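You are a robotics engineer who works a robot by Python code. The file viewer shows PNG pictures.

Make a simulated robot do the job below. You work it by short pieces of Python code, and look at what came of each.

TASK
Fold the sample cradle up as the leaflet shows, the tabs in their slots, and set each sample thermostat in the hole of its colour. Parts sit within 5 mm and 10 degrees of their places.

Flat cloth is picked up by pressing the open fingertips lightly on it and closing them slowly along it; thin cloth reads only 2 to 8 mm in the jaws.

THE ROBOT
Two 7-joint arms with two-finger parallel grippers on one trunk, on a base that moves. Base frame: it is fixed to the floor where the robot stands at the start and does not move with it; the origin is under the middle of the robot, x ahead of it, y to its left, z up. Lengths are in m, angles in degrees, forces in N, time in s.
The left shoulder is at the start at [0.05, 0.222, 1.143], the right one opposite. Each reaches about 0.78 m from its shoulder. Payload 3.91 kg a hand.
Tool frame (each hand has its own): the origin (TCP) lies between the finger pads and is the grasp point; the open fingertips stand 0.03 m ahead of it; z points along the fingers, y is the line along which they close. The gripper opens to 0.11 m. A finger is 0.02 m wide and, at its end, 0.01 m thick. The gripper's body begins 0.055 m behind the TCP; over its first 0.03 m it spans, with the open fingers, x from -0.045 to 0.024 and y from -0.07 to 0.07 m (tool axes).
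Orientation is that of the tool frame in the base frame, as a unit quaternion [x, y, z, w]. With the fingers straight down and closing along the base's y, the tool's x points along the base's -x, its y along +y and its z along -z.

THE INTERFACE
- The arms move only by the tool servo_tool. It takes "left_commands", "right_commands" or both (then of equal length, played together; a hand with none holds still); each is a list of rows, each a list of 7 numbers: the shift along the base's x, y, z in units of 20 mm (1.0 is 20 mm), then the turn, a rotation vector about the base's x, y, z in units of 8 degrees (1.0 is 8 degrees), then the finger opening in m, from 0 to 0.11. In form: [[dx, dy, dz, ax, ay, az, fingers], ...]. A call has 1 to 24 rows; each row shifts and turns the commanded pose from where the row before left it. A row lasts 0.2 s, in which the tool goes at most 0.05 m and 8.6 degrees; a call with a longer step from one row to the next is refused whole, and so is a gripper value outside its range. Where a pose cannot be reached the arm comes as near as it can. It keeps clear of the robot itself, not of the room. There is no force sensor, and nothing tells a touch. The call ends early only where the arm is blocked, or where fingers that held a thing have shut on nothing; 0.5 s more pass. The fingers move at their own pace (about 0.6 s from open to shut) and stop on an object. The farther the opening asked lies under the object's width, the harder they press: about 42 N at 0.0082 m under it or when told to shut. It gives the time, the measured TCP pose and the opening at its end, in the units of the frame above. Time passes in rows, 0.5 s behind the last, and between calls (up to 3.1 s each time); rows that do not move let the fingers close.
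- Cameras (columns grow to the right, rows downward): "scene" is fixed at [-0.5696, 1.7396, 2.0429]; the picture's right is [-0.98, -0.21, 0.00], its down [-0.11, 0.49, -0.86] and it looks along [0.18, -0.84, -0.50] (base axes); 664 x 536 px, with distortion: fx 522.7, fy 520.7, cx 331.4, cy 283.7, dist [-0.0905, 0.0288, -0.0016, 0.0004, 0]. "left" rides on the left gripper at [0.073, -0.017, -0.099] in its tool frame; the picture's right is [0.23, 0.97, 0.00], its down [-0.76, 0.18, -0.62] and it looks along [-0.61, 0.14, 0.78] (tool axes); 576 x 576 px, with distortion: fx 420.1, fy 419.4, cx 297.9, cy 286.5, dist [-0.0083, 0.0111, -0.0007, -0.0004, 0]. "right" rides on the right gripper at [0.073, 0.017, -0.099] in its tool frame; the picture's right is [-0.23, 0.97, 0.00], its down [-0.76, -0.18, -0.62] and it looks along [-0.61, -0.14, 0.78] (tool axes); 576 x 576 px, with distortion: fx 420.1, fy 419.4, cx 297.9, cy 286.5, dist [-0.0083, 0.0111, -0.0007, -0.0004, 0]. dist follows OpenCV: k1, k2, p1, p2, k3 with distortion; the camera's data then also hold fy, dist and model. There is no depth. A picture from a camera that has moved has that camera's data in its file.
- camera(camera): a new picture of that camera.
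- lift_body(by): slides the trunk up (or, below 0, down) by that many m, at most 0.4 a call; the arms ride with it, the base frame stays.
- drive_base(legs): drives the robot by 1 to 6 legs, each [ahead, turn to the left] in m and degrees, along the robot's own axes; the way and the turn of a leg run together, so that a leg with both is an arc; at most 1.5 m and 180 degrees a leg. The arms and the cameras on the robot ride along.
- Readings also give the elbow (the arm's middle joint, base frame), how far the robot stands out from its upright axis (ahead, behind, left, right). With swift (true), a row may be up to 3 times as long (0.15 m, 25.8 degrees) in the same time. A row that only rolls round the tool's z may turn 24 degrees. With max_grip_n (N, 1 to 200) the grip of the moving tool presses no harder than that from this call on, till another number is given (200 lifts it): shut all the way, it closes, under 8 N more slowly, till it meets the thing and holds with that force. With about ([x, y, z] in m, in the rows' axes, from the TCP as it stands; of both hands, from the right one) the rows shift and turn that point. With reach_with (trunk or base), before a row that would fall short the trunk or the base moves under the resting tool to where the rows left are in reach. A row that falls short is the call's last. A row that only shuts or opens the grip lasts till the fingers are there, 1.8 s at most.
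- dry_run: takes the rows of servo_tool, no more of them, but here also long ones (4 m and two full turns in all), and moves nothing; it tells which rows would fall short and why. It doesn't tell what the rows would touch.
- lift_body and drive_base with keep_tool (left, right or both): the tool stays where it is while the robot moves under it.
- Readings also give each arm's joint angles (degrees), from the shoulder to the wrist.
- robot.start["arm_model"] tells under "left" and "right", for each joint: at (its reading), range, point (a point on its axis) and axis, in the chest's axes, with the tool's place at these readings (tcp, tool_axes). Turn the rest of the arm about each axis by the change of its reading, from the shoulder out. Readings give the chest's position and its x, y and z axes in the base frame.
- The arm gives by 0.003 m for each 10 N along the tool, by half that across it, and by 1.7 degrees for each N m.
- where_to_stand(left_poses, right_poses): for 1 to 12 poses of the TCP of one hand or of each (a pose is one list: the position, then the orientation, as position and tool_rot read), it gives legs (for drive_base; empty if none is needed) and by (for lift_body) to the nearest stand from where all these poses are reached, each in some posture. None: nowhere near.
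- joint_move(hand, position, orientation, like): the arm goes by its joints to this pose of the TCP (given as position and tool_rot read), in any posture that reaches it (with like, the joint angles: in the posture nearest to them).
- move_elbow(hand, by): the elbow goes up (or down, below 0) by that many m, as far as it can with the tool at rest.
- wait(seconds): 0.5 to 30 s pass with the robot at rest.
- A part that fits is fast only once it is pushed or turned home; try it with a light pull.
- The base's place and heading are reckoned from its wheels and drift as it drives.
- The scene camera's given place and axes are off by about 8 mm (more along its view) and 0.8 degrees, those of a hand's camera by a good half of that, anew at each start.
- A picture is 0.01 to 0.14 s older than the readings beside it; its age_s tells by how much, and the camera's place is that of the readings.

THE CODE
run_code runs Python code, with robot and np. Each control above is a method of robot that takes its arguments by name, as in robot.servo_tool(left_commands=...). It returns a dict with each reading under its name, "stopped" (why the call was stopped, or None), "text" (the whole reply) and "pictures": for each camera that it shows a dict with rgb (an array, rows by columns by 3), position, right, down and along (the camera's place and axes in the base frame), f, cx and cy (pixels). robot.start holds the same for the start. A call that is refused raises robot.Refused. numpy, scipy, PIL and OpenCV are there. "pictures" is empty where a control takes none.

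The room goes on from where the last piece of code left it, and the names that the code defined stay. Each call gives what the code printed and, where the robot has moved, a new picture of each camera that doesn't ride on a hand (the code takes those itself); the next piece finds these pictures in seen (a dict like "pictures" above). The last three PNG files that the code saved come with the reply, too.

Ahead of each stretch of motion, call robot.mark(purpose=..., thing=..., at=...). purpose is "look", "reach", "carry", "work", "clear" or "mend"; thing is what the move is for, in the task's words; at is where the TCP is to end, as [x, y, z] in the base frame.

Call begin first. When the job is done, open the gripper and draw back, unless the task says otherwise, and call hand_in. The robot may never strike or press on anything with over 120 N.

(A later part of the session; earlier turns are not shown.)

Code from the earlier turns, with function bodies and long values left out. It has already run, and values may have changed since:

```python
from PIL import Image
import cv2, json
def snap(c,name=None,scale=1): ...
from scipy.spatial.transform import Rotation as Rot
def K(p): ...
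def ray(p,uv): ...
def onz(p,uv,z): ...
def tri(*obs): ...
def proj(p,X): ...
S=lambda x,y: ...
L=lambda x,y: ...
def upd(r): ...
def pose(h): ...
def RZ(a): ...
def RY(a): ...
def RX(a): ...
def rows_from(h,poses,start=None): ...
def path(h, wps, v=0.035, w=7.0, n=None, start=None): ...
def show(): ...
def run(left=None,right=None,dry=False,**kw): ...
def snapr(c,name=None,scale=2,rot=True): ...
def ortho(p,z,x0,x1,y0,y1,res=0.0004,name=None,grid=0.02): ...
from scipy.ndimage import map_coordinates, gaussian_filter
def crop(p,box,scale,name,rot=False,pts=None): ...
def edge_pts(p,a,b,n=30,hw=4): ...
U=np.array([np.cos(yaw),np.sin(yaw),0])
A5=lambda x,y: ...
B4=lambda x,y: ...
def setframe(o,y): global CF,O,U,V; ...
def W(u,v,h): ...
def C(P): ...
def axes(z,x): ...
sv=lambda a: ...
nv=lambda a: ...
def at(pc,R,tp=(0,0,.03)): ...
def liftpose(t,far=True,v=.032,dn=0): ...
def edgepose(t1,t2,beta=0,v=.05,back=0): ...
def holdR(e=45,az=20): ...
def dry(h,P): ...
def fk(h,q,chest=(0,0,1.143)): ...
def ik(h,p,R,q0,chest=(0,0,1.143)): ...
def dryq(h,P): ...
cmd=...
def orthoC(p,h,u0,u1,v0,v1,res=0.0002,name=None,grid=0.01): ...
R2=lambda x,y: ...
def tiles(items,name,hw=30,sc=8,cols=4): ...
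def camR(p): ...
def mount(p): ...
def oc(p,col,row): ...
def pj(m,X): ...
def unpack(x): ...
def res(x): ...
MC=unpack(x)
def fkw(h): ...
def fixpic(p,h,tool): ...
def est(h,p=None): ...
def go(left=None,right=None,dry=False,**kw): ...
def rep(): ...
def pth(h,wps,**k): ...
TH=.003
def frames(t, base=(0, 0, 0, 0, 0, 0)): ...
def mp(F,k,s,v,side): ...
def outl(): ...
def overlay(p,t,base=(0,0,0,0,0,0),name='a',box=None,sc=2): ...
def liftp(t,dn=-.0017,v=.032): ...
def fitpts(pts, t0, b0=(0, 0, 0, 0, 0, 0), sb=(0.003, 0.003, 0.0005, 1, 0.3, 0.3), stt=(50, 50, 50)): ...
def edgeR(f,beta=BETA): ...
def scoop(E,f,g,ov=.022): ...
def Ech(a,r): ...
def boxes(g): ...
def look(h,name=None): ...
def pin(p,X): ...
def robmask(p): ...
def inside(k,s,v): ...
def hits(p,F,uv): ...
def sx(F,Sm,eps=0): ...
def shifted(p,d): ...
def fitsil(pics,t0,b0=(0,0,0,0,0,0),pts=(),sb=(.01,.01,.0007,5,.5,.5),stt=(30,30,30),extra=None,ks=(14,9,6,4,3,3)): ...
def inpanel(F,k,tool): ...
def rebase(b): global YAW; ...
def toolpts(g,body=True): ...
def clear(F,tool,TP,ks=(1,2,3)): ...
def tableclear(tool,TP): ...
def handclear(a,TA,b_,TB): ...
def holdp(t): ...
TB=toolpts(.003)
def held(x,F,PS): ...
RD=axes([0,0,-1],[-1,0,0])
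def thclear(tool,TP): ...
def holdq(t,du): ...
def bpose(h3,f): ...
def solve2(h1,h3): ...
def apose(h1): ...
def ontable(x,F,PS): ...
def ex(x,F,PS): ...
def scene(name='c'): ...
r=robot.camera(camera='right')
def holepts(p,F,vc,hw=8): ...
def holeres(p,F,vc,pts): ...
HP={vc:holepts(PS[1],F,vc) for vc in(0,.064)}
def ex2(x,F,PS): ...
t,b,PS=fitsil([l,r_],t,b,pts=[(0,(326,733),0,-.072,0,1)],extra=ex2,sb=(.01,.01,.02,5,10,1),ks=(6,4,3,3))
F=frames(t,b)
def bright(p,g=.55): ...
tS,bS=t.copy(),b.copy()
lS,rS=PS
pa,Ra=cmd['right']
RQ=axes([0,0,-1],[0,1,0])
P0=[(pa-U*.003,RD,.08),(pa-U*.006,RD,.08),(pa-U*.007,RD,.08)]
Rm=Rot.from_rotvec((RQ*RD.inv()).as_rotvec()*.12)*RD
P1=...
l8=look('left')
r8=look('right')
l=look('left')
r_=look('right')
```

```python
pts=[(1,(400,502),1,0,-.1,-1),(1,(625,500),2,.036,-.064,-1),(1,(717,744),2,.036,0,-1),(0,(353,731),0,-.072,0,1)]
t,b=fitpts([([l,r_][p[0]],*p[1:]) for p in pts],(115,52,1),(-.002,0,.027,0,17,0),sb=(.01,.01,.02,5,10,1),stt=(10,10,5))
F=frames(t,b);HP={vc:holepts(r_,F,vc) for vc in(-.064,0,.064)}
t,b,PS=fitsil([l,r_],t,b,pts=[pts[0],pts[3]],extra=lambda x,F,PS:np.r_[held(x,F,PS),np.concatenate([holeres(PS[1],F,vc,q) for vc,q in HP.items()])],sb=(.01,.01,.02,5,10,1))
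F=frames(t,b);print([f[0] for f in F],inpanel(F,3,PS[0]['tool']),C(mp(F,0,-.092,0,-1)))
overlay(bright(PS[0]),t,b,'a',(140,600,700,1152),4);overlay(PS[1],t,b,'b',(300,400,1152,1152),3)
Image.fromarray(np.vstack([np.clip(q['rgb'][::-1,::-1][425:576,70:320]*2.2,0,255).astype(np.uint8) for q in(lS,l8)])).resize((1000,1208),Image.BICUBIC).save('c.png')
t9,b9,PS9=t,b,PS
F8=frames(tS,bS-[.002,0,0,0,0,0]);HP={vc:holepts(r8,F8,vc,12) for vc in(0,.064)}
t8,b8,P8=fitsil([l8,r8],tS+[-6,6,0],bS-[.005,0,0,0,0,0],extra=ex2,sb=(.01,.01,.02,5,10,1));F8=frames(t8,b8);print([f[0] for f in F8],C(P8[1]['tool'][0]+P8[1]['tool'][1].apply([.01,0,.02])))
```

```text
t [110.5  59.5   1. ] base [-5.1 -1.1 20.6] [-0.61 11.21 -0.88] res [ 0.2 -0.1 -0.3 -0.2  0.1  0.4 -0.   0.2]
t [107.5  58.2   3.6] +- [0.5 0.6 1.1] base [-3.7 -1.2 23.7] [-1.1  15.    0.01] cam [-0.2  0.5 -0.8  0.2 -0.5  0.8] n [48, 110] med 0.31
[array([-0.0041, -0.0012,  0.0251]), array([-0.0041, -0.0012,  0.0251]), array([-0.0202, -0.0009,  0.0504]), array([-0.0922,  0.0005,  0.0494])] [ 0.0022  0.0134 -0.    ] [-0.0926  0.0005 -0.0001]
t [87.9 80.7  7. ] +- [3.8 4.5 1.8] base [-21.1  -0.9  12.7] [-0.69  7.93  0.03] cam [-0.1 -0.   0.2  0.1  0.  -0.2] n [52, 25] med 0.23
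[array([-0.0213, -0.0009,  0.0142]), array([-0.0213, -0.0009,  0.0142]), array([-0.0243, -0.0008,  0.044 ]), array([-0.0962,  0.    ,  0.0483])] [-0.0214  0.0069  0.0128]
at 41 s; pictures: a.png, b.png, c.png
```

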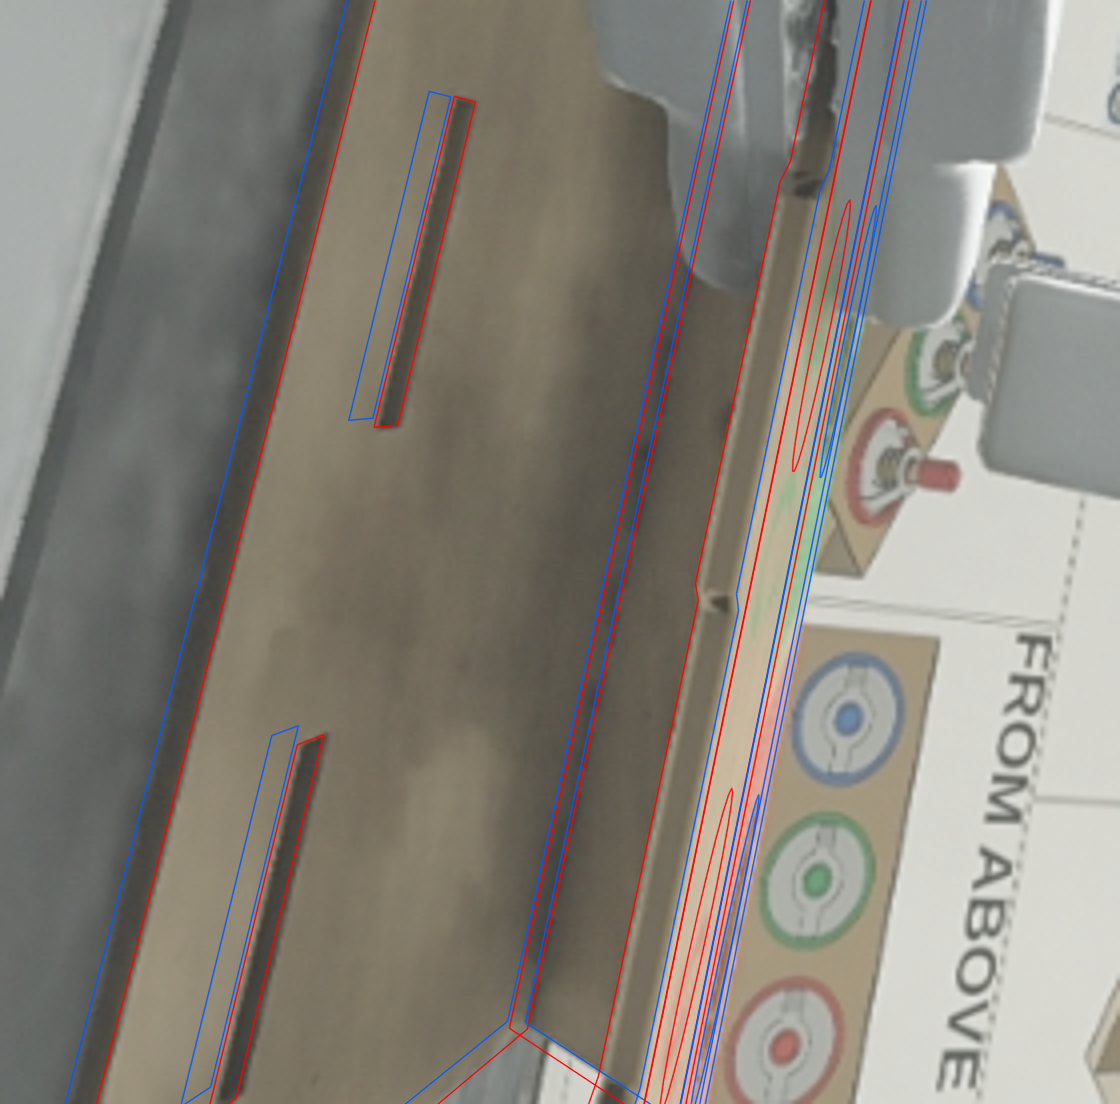

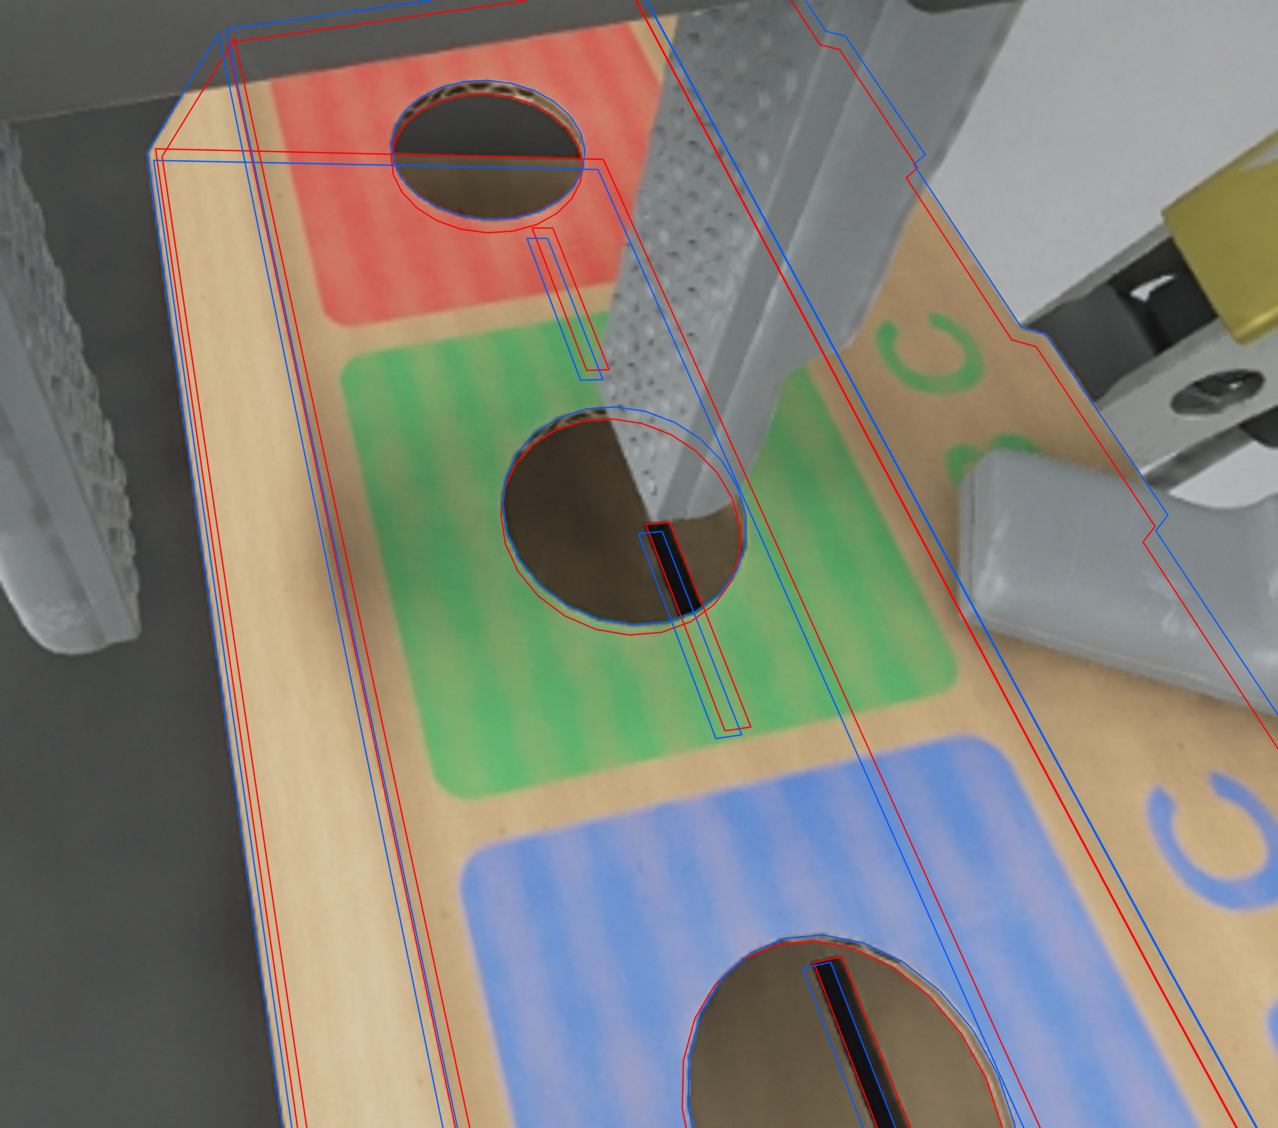

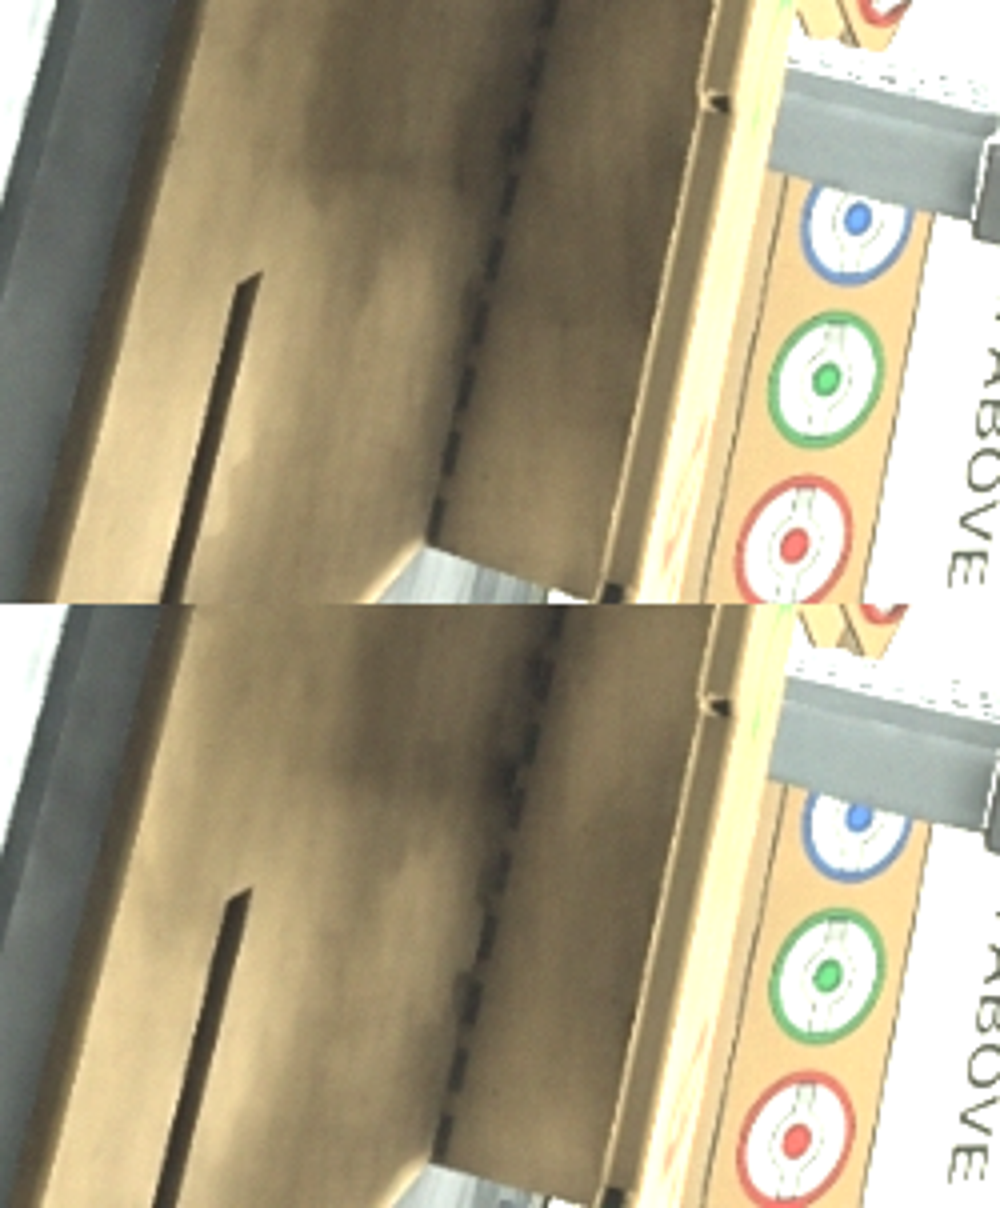

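```python
tl,tr=PS9[0]['tool'],PS9[1]['tool']
for h,tt in(('left',tl),('right',tr)):
    print(h,CF.inv().apply(tt[0]-cmd[h][0]));cmd[h]=(tt[0],cmd[h][1])
rebase([0,-.0013,0,-.9])
RQ=axes([0,0,-1],[0,1,0])
def ap(u,h,g): return (at([u,0,h],RQ),RQ,g)
P1=[ap(-.0268,.062,.0445),ap(-.0268,.055,.0445),ap(-.0268,.046,.0445),ap(-.0268,.038,.0445),ap(-.0268,.032,.0445)]
P2=[ap(-.028,.030,.037),ap(-.030,.029,.031),ap(-.0318,.029,.022),ap(-.0318,.029,0.),ap(-.0318,.029,0.)]
robot.mark(purpose='work',thing='sample cradle, fold 2',at=list(map(float,P2[-1][0])))
go(None,P1+P2,max_grip_n=200)
l=look('left');r_=look('right');scene();
```

```text
left [-0.0005 -0.0002 -0.0005]
right [0.001  0.0001 0.0003]
frame [0.515  0.1104 0.8   ] 8.688674854782317
left tipC [-94.3  13.3  47.7] err [array([-0.3, -0. , -1.4]), array([ 0.7, -0.5, -1.3])] rot [-0.   0.6 -0.4] g 0.0019 [-34.1, 21.4, -21.9, 120.4, -140.3, -14.5, -126.8]
right tipC [-31.3   1.   29.5] err [array([0.7, 1.3, 0.4]), array([0.2, 0.5, 0.7])] rot [ 0.2 -0.2 -0. ] g 0.0251 [82.5, -6.9, -99.0, 69.3, -94.3, 79.6, -21.5]
t 43.4 [0.0607, 0.0001, 1.1433]
at 43 s; pictures: scene, left.png, right.png, c.png
```

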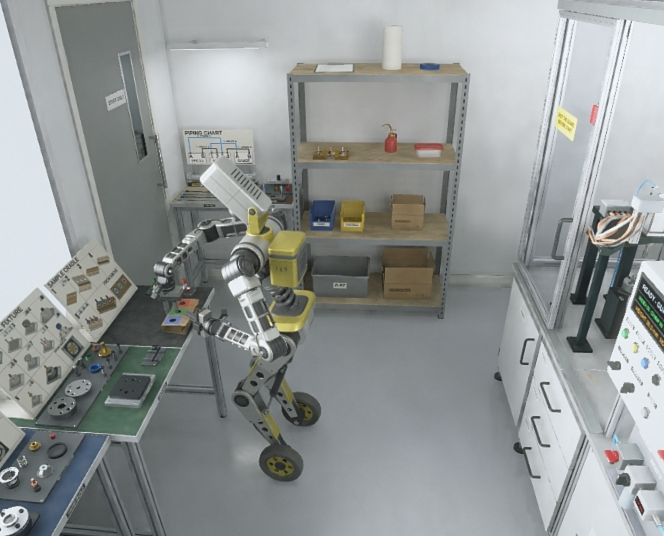

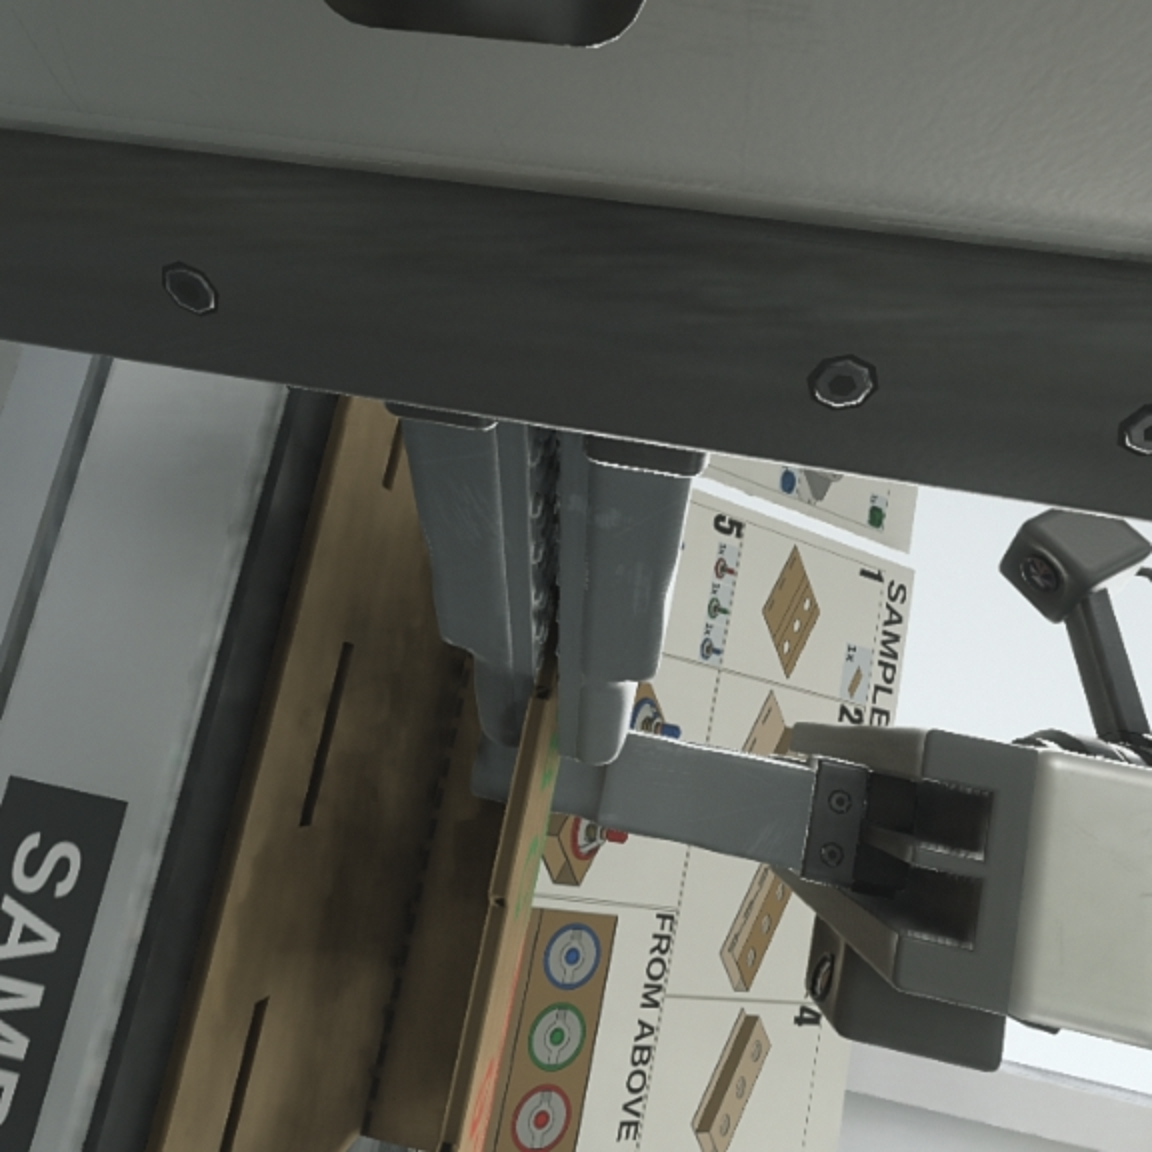

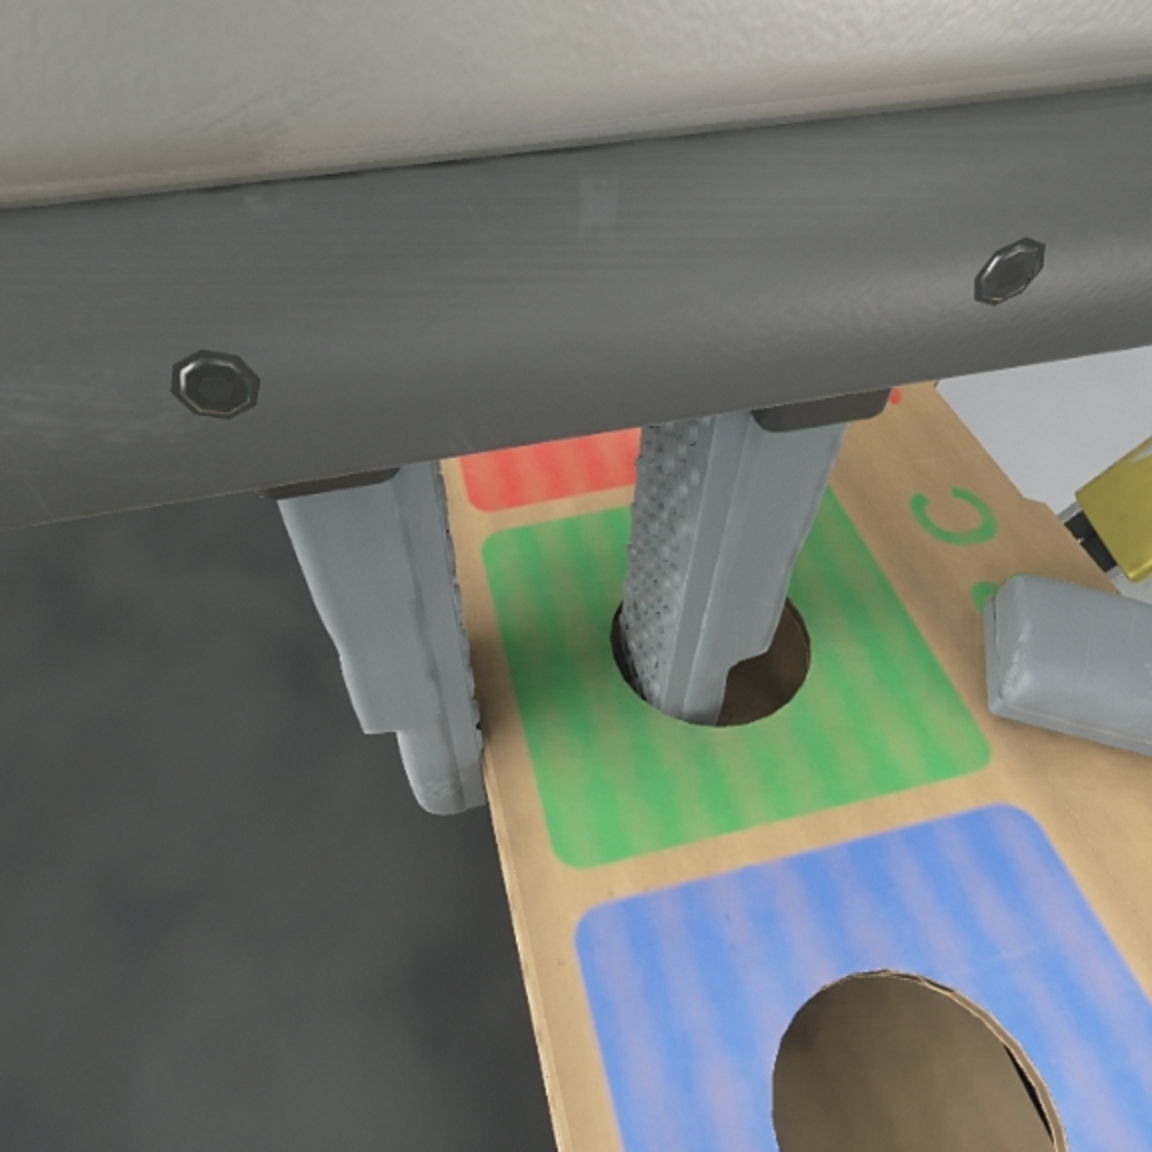

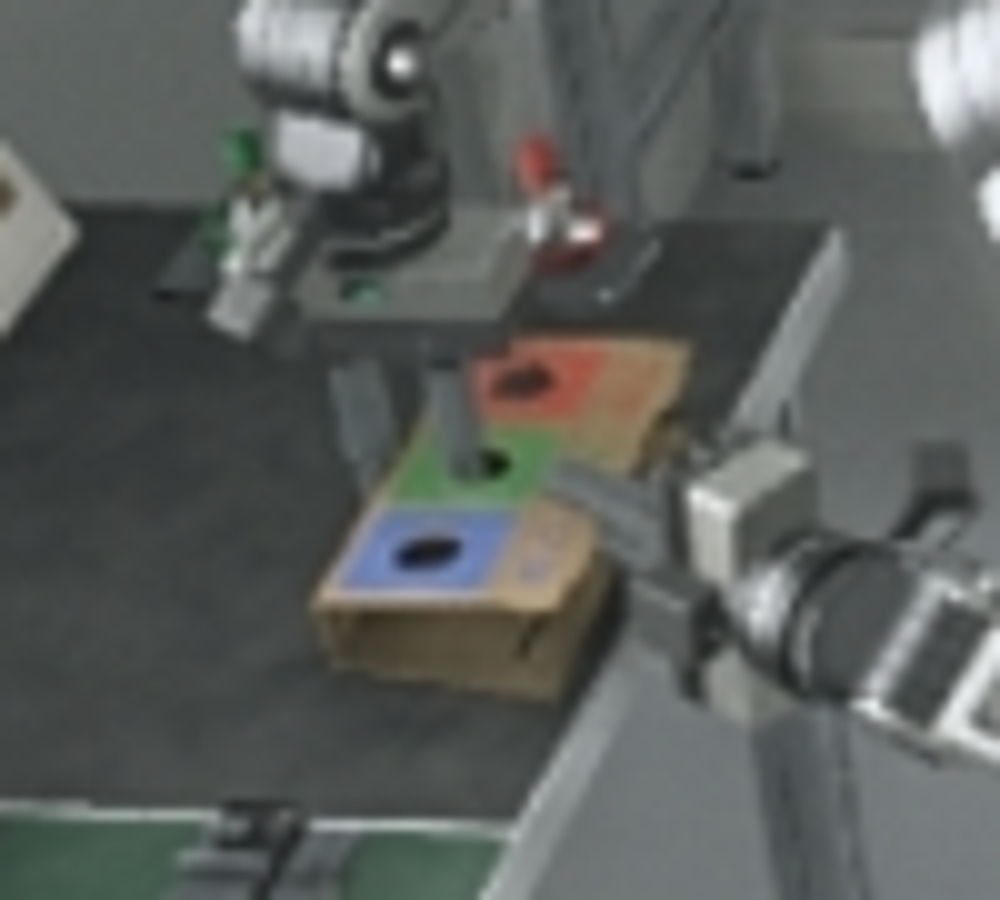

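```python
pts=[(0,(327,734),0,-.072,0,1)]
t,b=fitpts([(l,(327,734),0,-.072,0,1),(r_,(711,648),2,.036,0,-1),(r_,(922,1110),2,.036,.064,-1)],(80,87,7),(-.02,0,.015,0,9,0),sb=(.002,.01,.003,5,3,1),stt=(3,3,5))
F=frames(t,b);HP={vc:holepts(r_,F,vc,12) for vc in(0,.064)}
def exh(x,F,PS): return np.concatenate([holeres(PS[1],F,vc,q) for vc,q in HP.items()])
t,b,PS=fitsil([l,r_],t,b,pts=pts,extra=lambda x,F,PS:np.r_[held(x,F,PS),exh(x,F,PS)],sb=(.01,.01,.02,5,10,1))
F=frames(t,b);print([f[0] for f in F],inpanel(F,3,PS[0]['tool']),C(mp(F,0,-.092,0,-1)))
overlay(bright(PS[0]),t,b,'a',(140,600,700,1152),4);overlay(PS[1],t,b,'b',(300,400,1152,1152),3)
t10,b10,PS10=t,b,PS
ta=PS[1]['tool'];print((575-proj(PS[0],ta[0]+ta[1].apply([[-.01,-.0125-.008,.03],[-.01,-.0125,.03],list(MC['right'][0])]))+.5)*2-.5)
```

```text
t [85.2 91.   7. ] base [-19.6   0.8  13.9] [1.03 7.87 0.95] res [ 0.3 -0.3  0.   0.6 -0.  -0.5]
t [81.4 88.   6.4] +- [0.6 0.6 1. ] base [-20.3   0.1  14.4] [0.01 8.5  0.14] cam [-0.1  0.3 -0.4  0.1 -0.3  0.4] n [117, 32] med 0.2
[array([-0.0205,  0.0001,  0.0159]), array([-0.0205,  0.0001,  0.0159]), array([-0.0205, -0.    ,  0.0459]), array([-0.0924, -0.0001,  0.0484])] [0.0023 0.0138 0.0002] [-0.1113  0.      0.0008]
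[[ 471.4834  791.4756]
 [ 476.7648  788.2795]
 [1003.3152  597.2085]]
at 43 s; pictures: a.png, b.png
```

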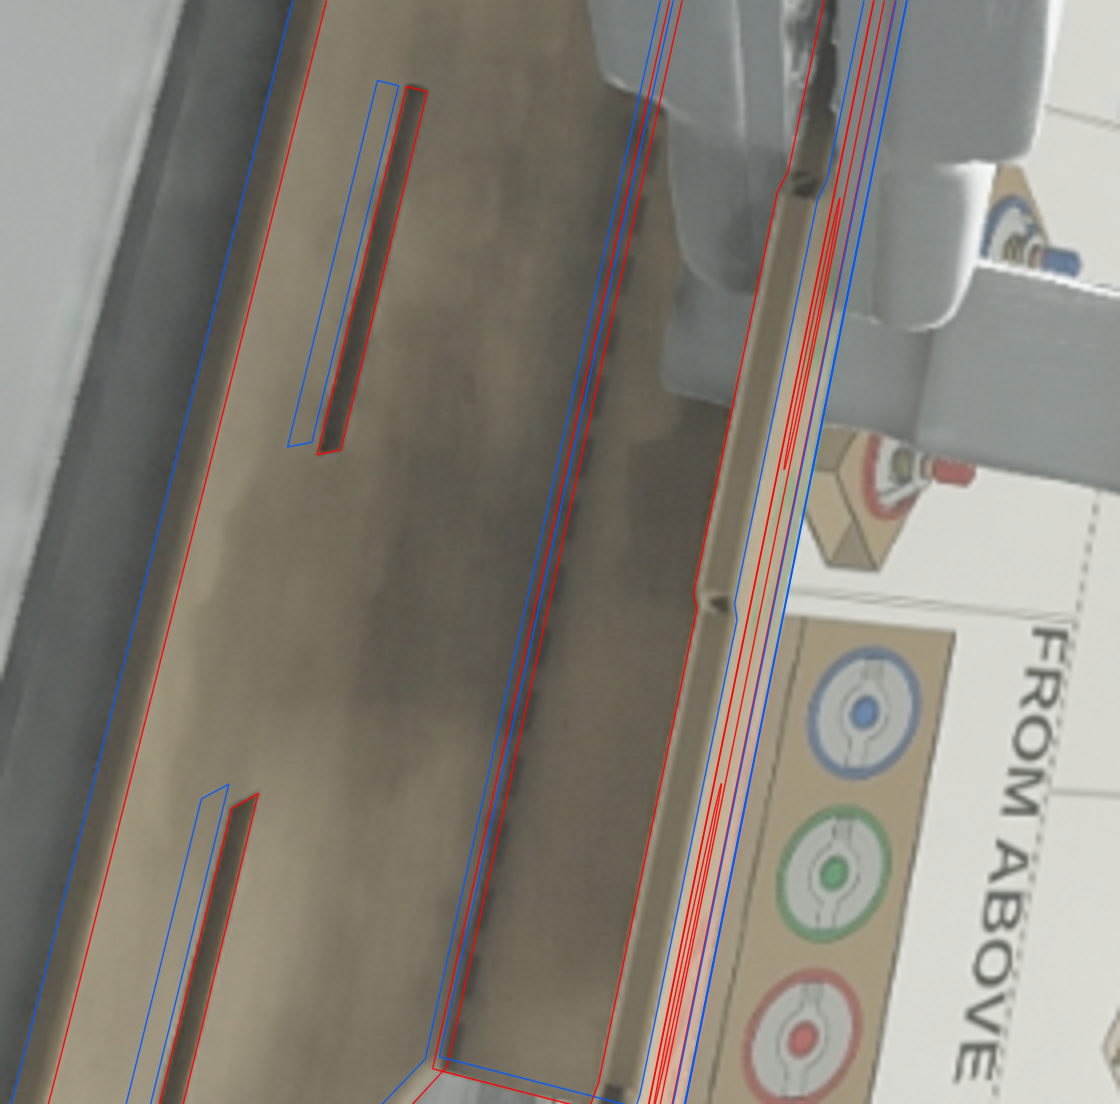

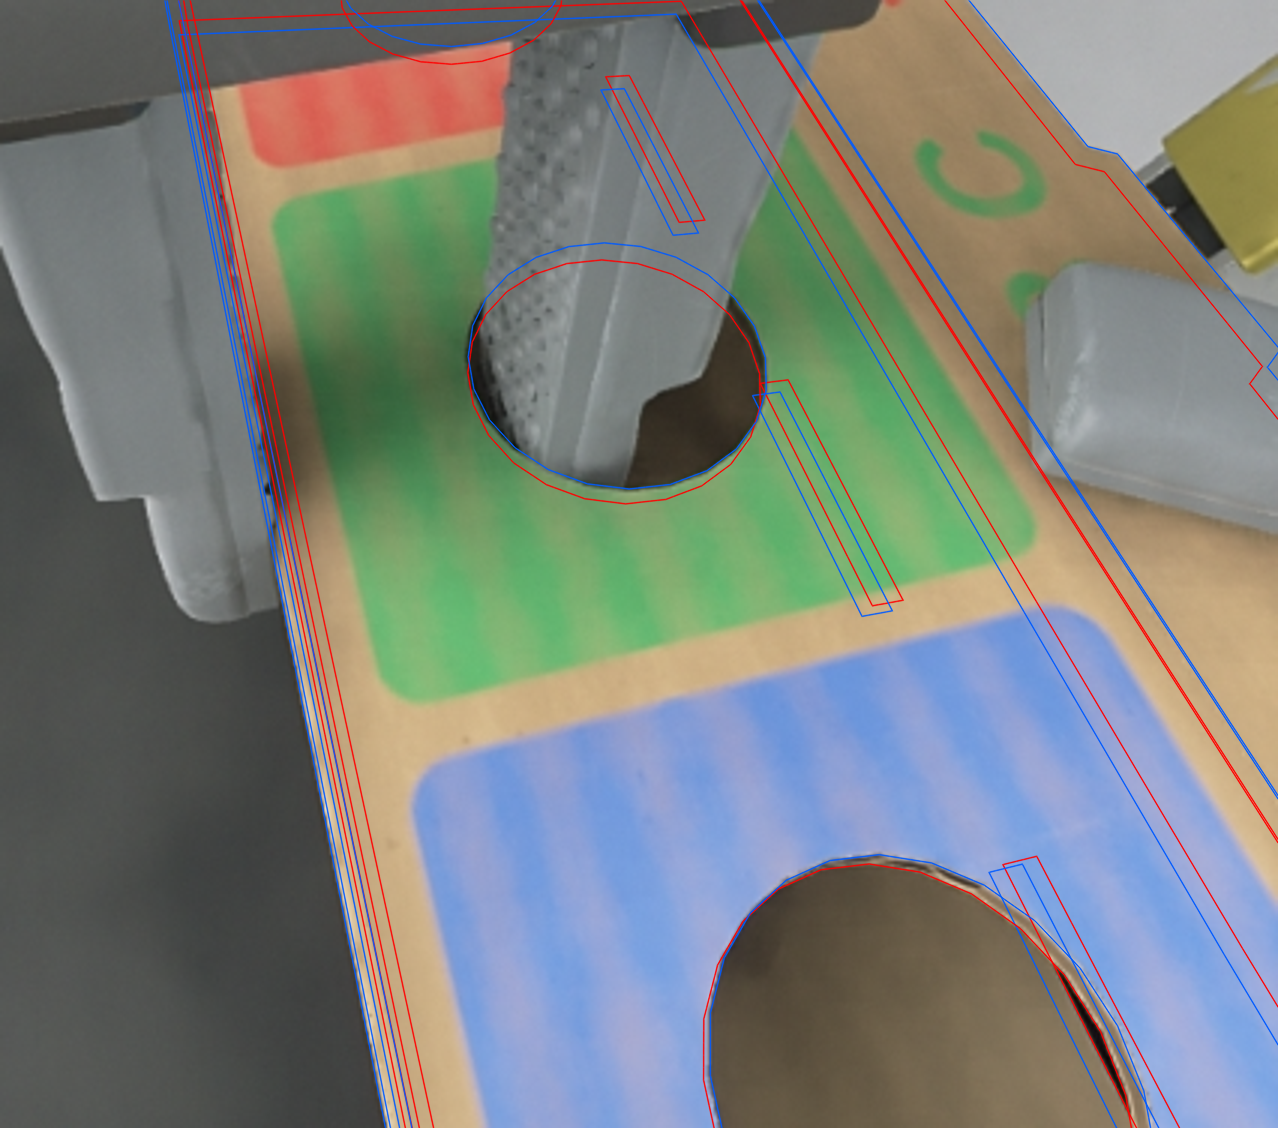

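```python
GP=.03;tpP=(-.0095,GP/2+.0085,.0295)
H3=np.array([-.0924,0,.0486])
def pushp(f3,f=165,rho=.0245,H=None):
    R=edgeR(f);return at((H3 if H is None else H)+rho*sv(f3)-.0015*nv(f3),R,tpP),R,GP
pb,Rb_=cmd['left']
P1=[(pb,Rb_,GP)]+path('left',[(at([-.134,.004,.048],edgeR(182)),edgeR(182),GP,.015),(at([-.132,0,.058],edgeR(170),tpP),edgeR(170),GP,.013),(at([-.119,0,.057],edgeR(163),tpP),edgeR(163),GP,.008)],start=(pb,Rb_))
P1=[(p,R,GP) for p,R,g in P1]
P2=[pushp(a,160) for a in(174,182,190,198,206,214,222,230,238)]
TG=toolpts(GP);TQ=toolpts(.025)
for a in P1: print(clear(F,a,TG,(0,2,3)),tableclear(a,TG),handclear(a,TG,ta,TQ))
for a in P2+[pushp(a,168) for a in(255,270,285,300)]: print(clear(F,a,TG,(0,2)),tableclear(a,TG),handclear(a,TG,ta,TQ))
go(P1+P2+[pushp(285,168),pushp(270,168,H=H3-[0,0,.017])],dry=True)
```

```text
[13.6 12.2 12.3] 17.0 33.3
[16.5 15.8 11.6] 17.7 41.0
[20.1 26.3 11.3] 19.5 44.1
[25.4 38.5 12.5] 23.3 50.2
[32.5 36.6  6.2] 31.5 42.5
[40.1 36.6  5.6] 39.8 35.0
[48.1 37.7  7.1] 48.2 28.4
[56.3 39.7 12. ] 56.7 22.8
[54.5 35.4  9.3] 56.0 17.7
[53.1 31.1  8.1] 55.7 13.7
[52.1 26.9  7.4] 55.4 11.9
[47.4 23. ] 51.0 14.7
[44.1 22.2] 47.6 16.6
[40.7 21.2] 44.2 18.6
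[37.3 20.2] 40.8 20.7
[33.9 19. ] 37.6 22.7
[30.6 17.8] 34.5 24.7
[27.6 16.6] 31.7 26.5
[24.7 15.7] 29.2 28.1
[22.2 14.6] 27.0 29.2
[18.  12.9] 22.8 29.9
[15.8 11.9] 21.6 23.6
[15.3 12.3] 22.0 17.3
[16.5  9. ] 18.6 11.2
DRY 22 left hand would fall short: row 4 (row 4: the arm would meet the robot's body; short by 0.012 m and 1.0 degrees; another posture of the arm reaches the last pose; with reach_with the robot looks for a place from which the rows are in reach)
at 43 s; pictures: scene
```

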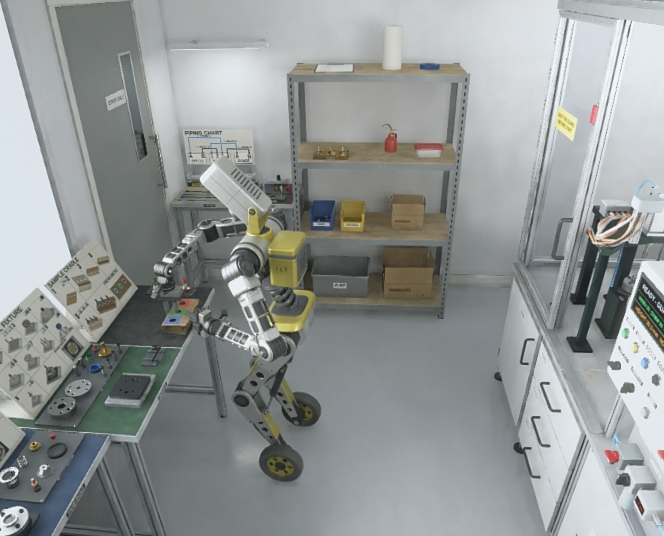

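```python
GP=.027;tpP=(-.0095,GP/2+.0085,.0295);SH=.018
H3=np.array([-.0924+SH,0,.0486])
P1=[(pb,Rb_,GP)]+path('left',[(at([-.134+SH,.012,.048],edgeR(181)),edgeR(181),GP,.009),(at([-.131+SH,.008,.057],edgeR(171),tpP),edgeR(171),GP,.014),(at([-.119+SH,0,.057],edgeR(169),tpP),edgeR(169),GP,.009)],start=(pb,Rb_))
P1=[(p,R,GP) for p,R,g in P1]
pa,Ra=cmd['right']
PA1=[(pa+U*SH*np.clip(i/3,0,1),Ra,0.) for i in range(len(P1))]
P2=[pushp(a,f) for a,f in((174,169),(182,168),(190,167),(198,166),(206,165),(214,165),(222,165),(230,165),(238,165))]
TG=toolpts(GP)
for a,c in zip(P1,PA1): print(clear(frames(t,b+[(c[0]-pa)@U,0,0,0,0,0]),a,TG,(0,2,3)),tableclear(a,TG),handclear(a,TG,c,TQ))
Fn=frames(t,b+[SH,0,0,0,0,0])
for a in P2+[pushp(a,168) for a in(255,270,285,300)]+[pushp(270,168,H=H3-[0,0,.017])]: print(clear(Fn,a,TG,(0,2)),tableclear(a,TG),handclear(a,TG,PA1[-1],TQ))
go(P1+P2+[pushp(285,168),pushp(270,168,H=H3-[0,0,.017])],PA1,dry=True)
```

```text
[15.1 10.7 10.8] 17.4 33.6
[18.  14.8 10. ] 19.0 41.5
[21.5 25.8  9.7] 19.3 44.5
[26.7 38.3 11.4] 19.7 50.7
[35.5 36.3  5.4] 30.9 41.1
[45.  36.8  6. ] 42.3 32.2
[54.9 38.6 10.5] 53.8 24.7
[53.2 32.7  7.9] 49.2 19.3
[52.1 26.8  7.5] 44.7 14.8
[47.4 23.6] 40.7 17.7
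[44.1 23.2] 40.8 21.0
[40.7 22.2] 40.5 24.3
[37.3 21.1] 39.9 27.0
[33.9 19.7] 37.6 27.9
[30.6 18.4] 34.5 29.4
[27.6 17.2] 31.7 30.8
[24.7 16.1] 29.2 32.1
[22.2 13.5] 27.0 33.3
[18. 10.] 19.2 30.8
[15.8  9. ] 12.9 24.5
[15.3  9.6] 6.5 18.1
[16.5  9. ] 1.6 12.0
[-1.  -1.4] 4.6 24.5
DRY 20 every row is in reach
at 43 s; pictures: scene
```

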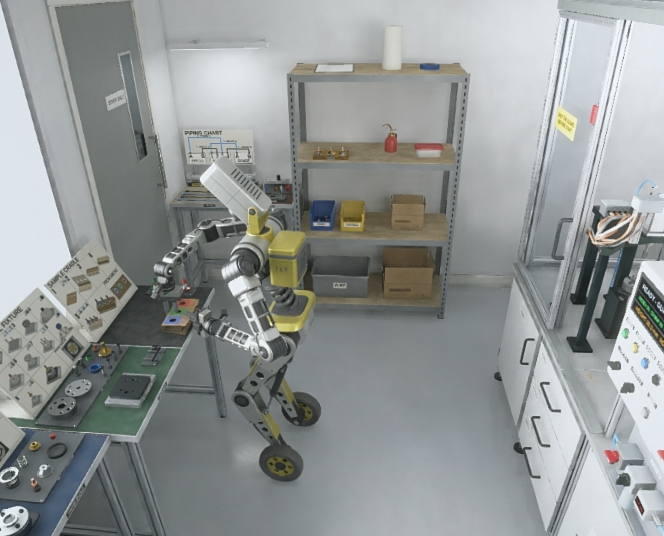

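```python
SH=.014;H3=np.array([-.0924+SH,0,.0486])
P1=[(pb,Rb_,GP)]+path('left',[(at([-.134+SH,.014,.048],edgeR(181)),edgeR(181),GP,.01),(at([-.131+SH,.008,.057],edgeR(171),tpP),edgeR(171),GP,.014),(at([-.119+SH,0,.057],edgeR(169),tpP),edgeR(169),GP,.009)],start=(pb,Rb_))
P1=[(p,R,GP) for p,R,g in P1]
PA1=[(pa+U*SH*np.clip(i/3,0,1),Ra,0.) for i in range(len(P1))]
robot.mark(purpose='reach',thing='sample cradle, tab wall',at=list(map(float,P1[-1][0])))
r=go(P1,PA1)
if r and not r['stopped']:
    l11=look('left','a');r11=look('right')
    robot.mark(purpose='work',thing='sample cradle, fold 3',at=list(map(float,P2[-1][0])))
    go(P2)
    l=look('left');r_=look('right');scene();
```

```text
left tipC [-103.9   -6.5   79. ] err [array([ 0.5,  2.4, -0.8]), array([1.7, 1.6, 0.2])] rot [ 0.2  0.1 -0.1] g 0.0269 [45.6, 51.3, -112.9, 136.5, -55.9, -75.8, -163.8]
right tipC [-18.    0.9  29.2] err [array([-0.4,  1.7, -0.1]), array([-0.2,  0.1,  0.6])] rot [-0.  -0.2 -0.3] g 0.0251 [82.4, -8.3, -98.8, 64.8, -93.8, 79.8, -24.3]
t 48.5 [0.0607, 0.0001, 1.1431]
left tipC [-92.1  -8.8  52.5] err [array([-4.8, -0.1,  1. ]), array([-4.7, -0.3,  2.6])] rot [-0.1  0.7 -0.3] g 0.027 [46.2, 51.1, -111.5, 132.7, -51.3, -71.1, -159.8]
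right tipC [-14.7  -1.1  28.1] err [array([ 2.2, -0.8, -1.2]), array([ 2.4, -1.2, -0.5])] rot [-0.2 -1.5 -0.3] g 0.025 [82.5, -8.1, -99.2, 65.1, -94.9, 79.0, -23.8]
t 50.6 [0.0592, 0.0, 1.1432]
at 51 s; pictures: scene, left.png, right.png, c.png
```

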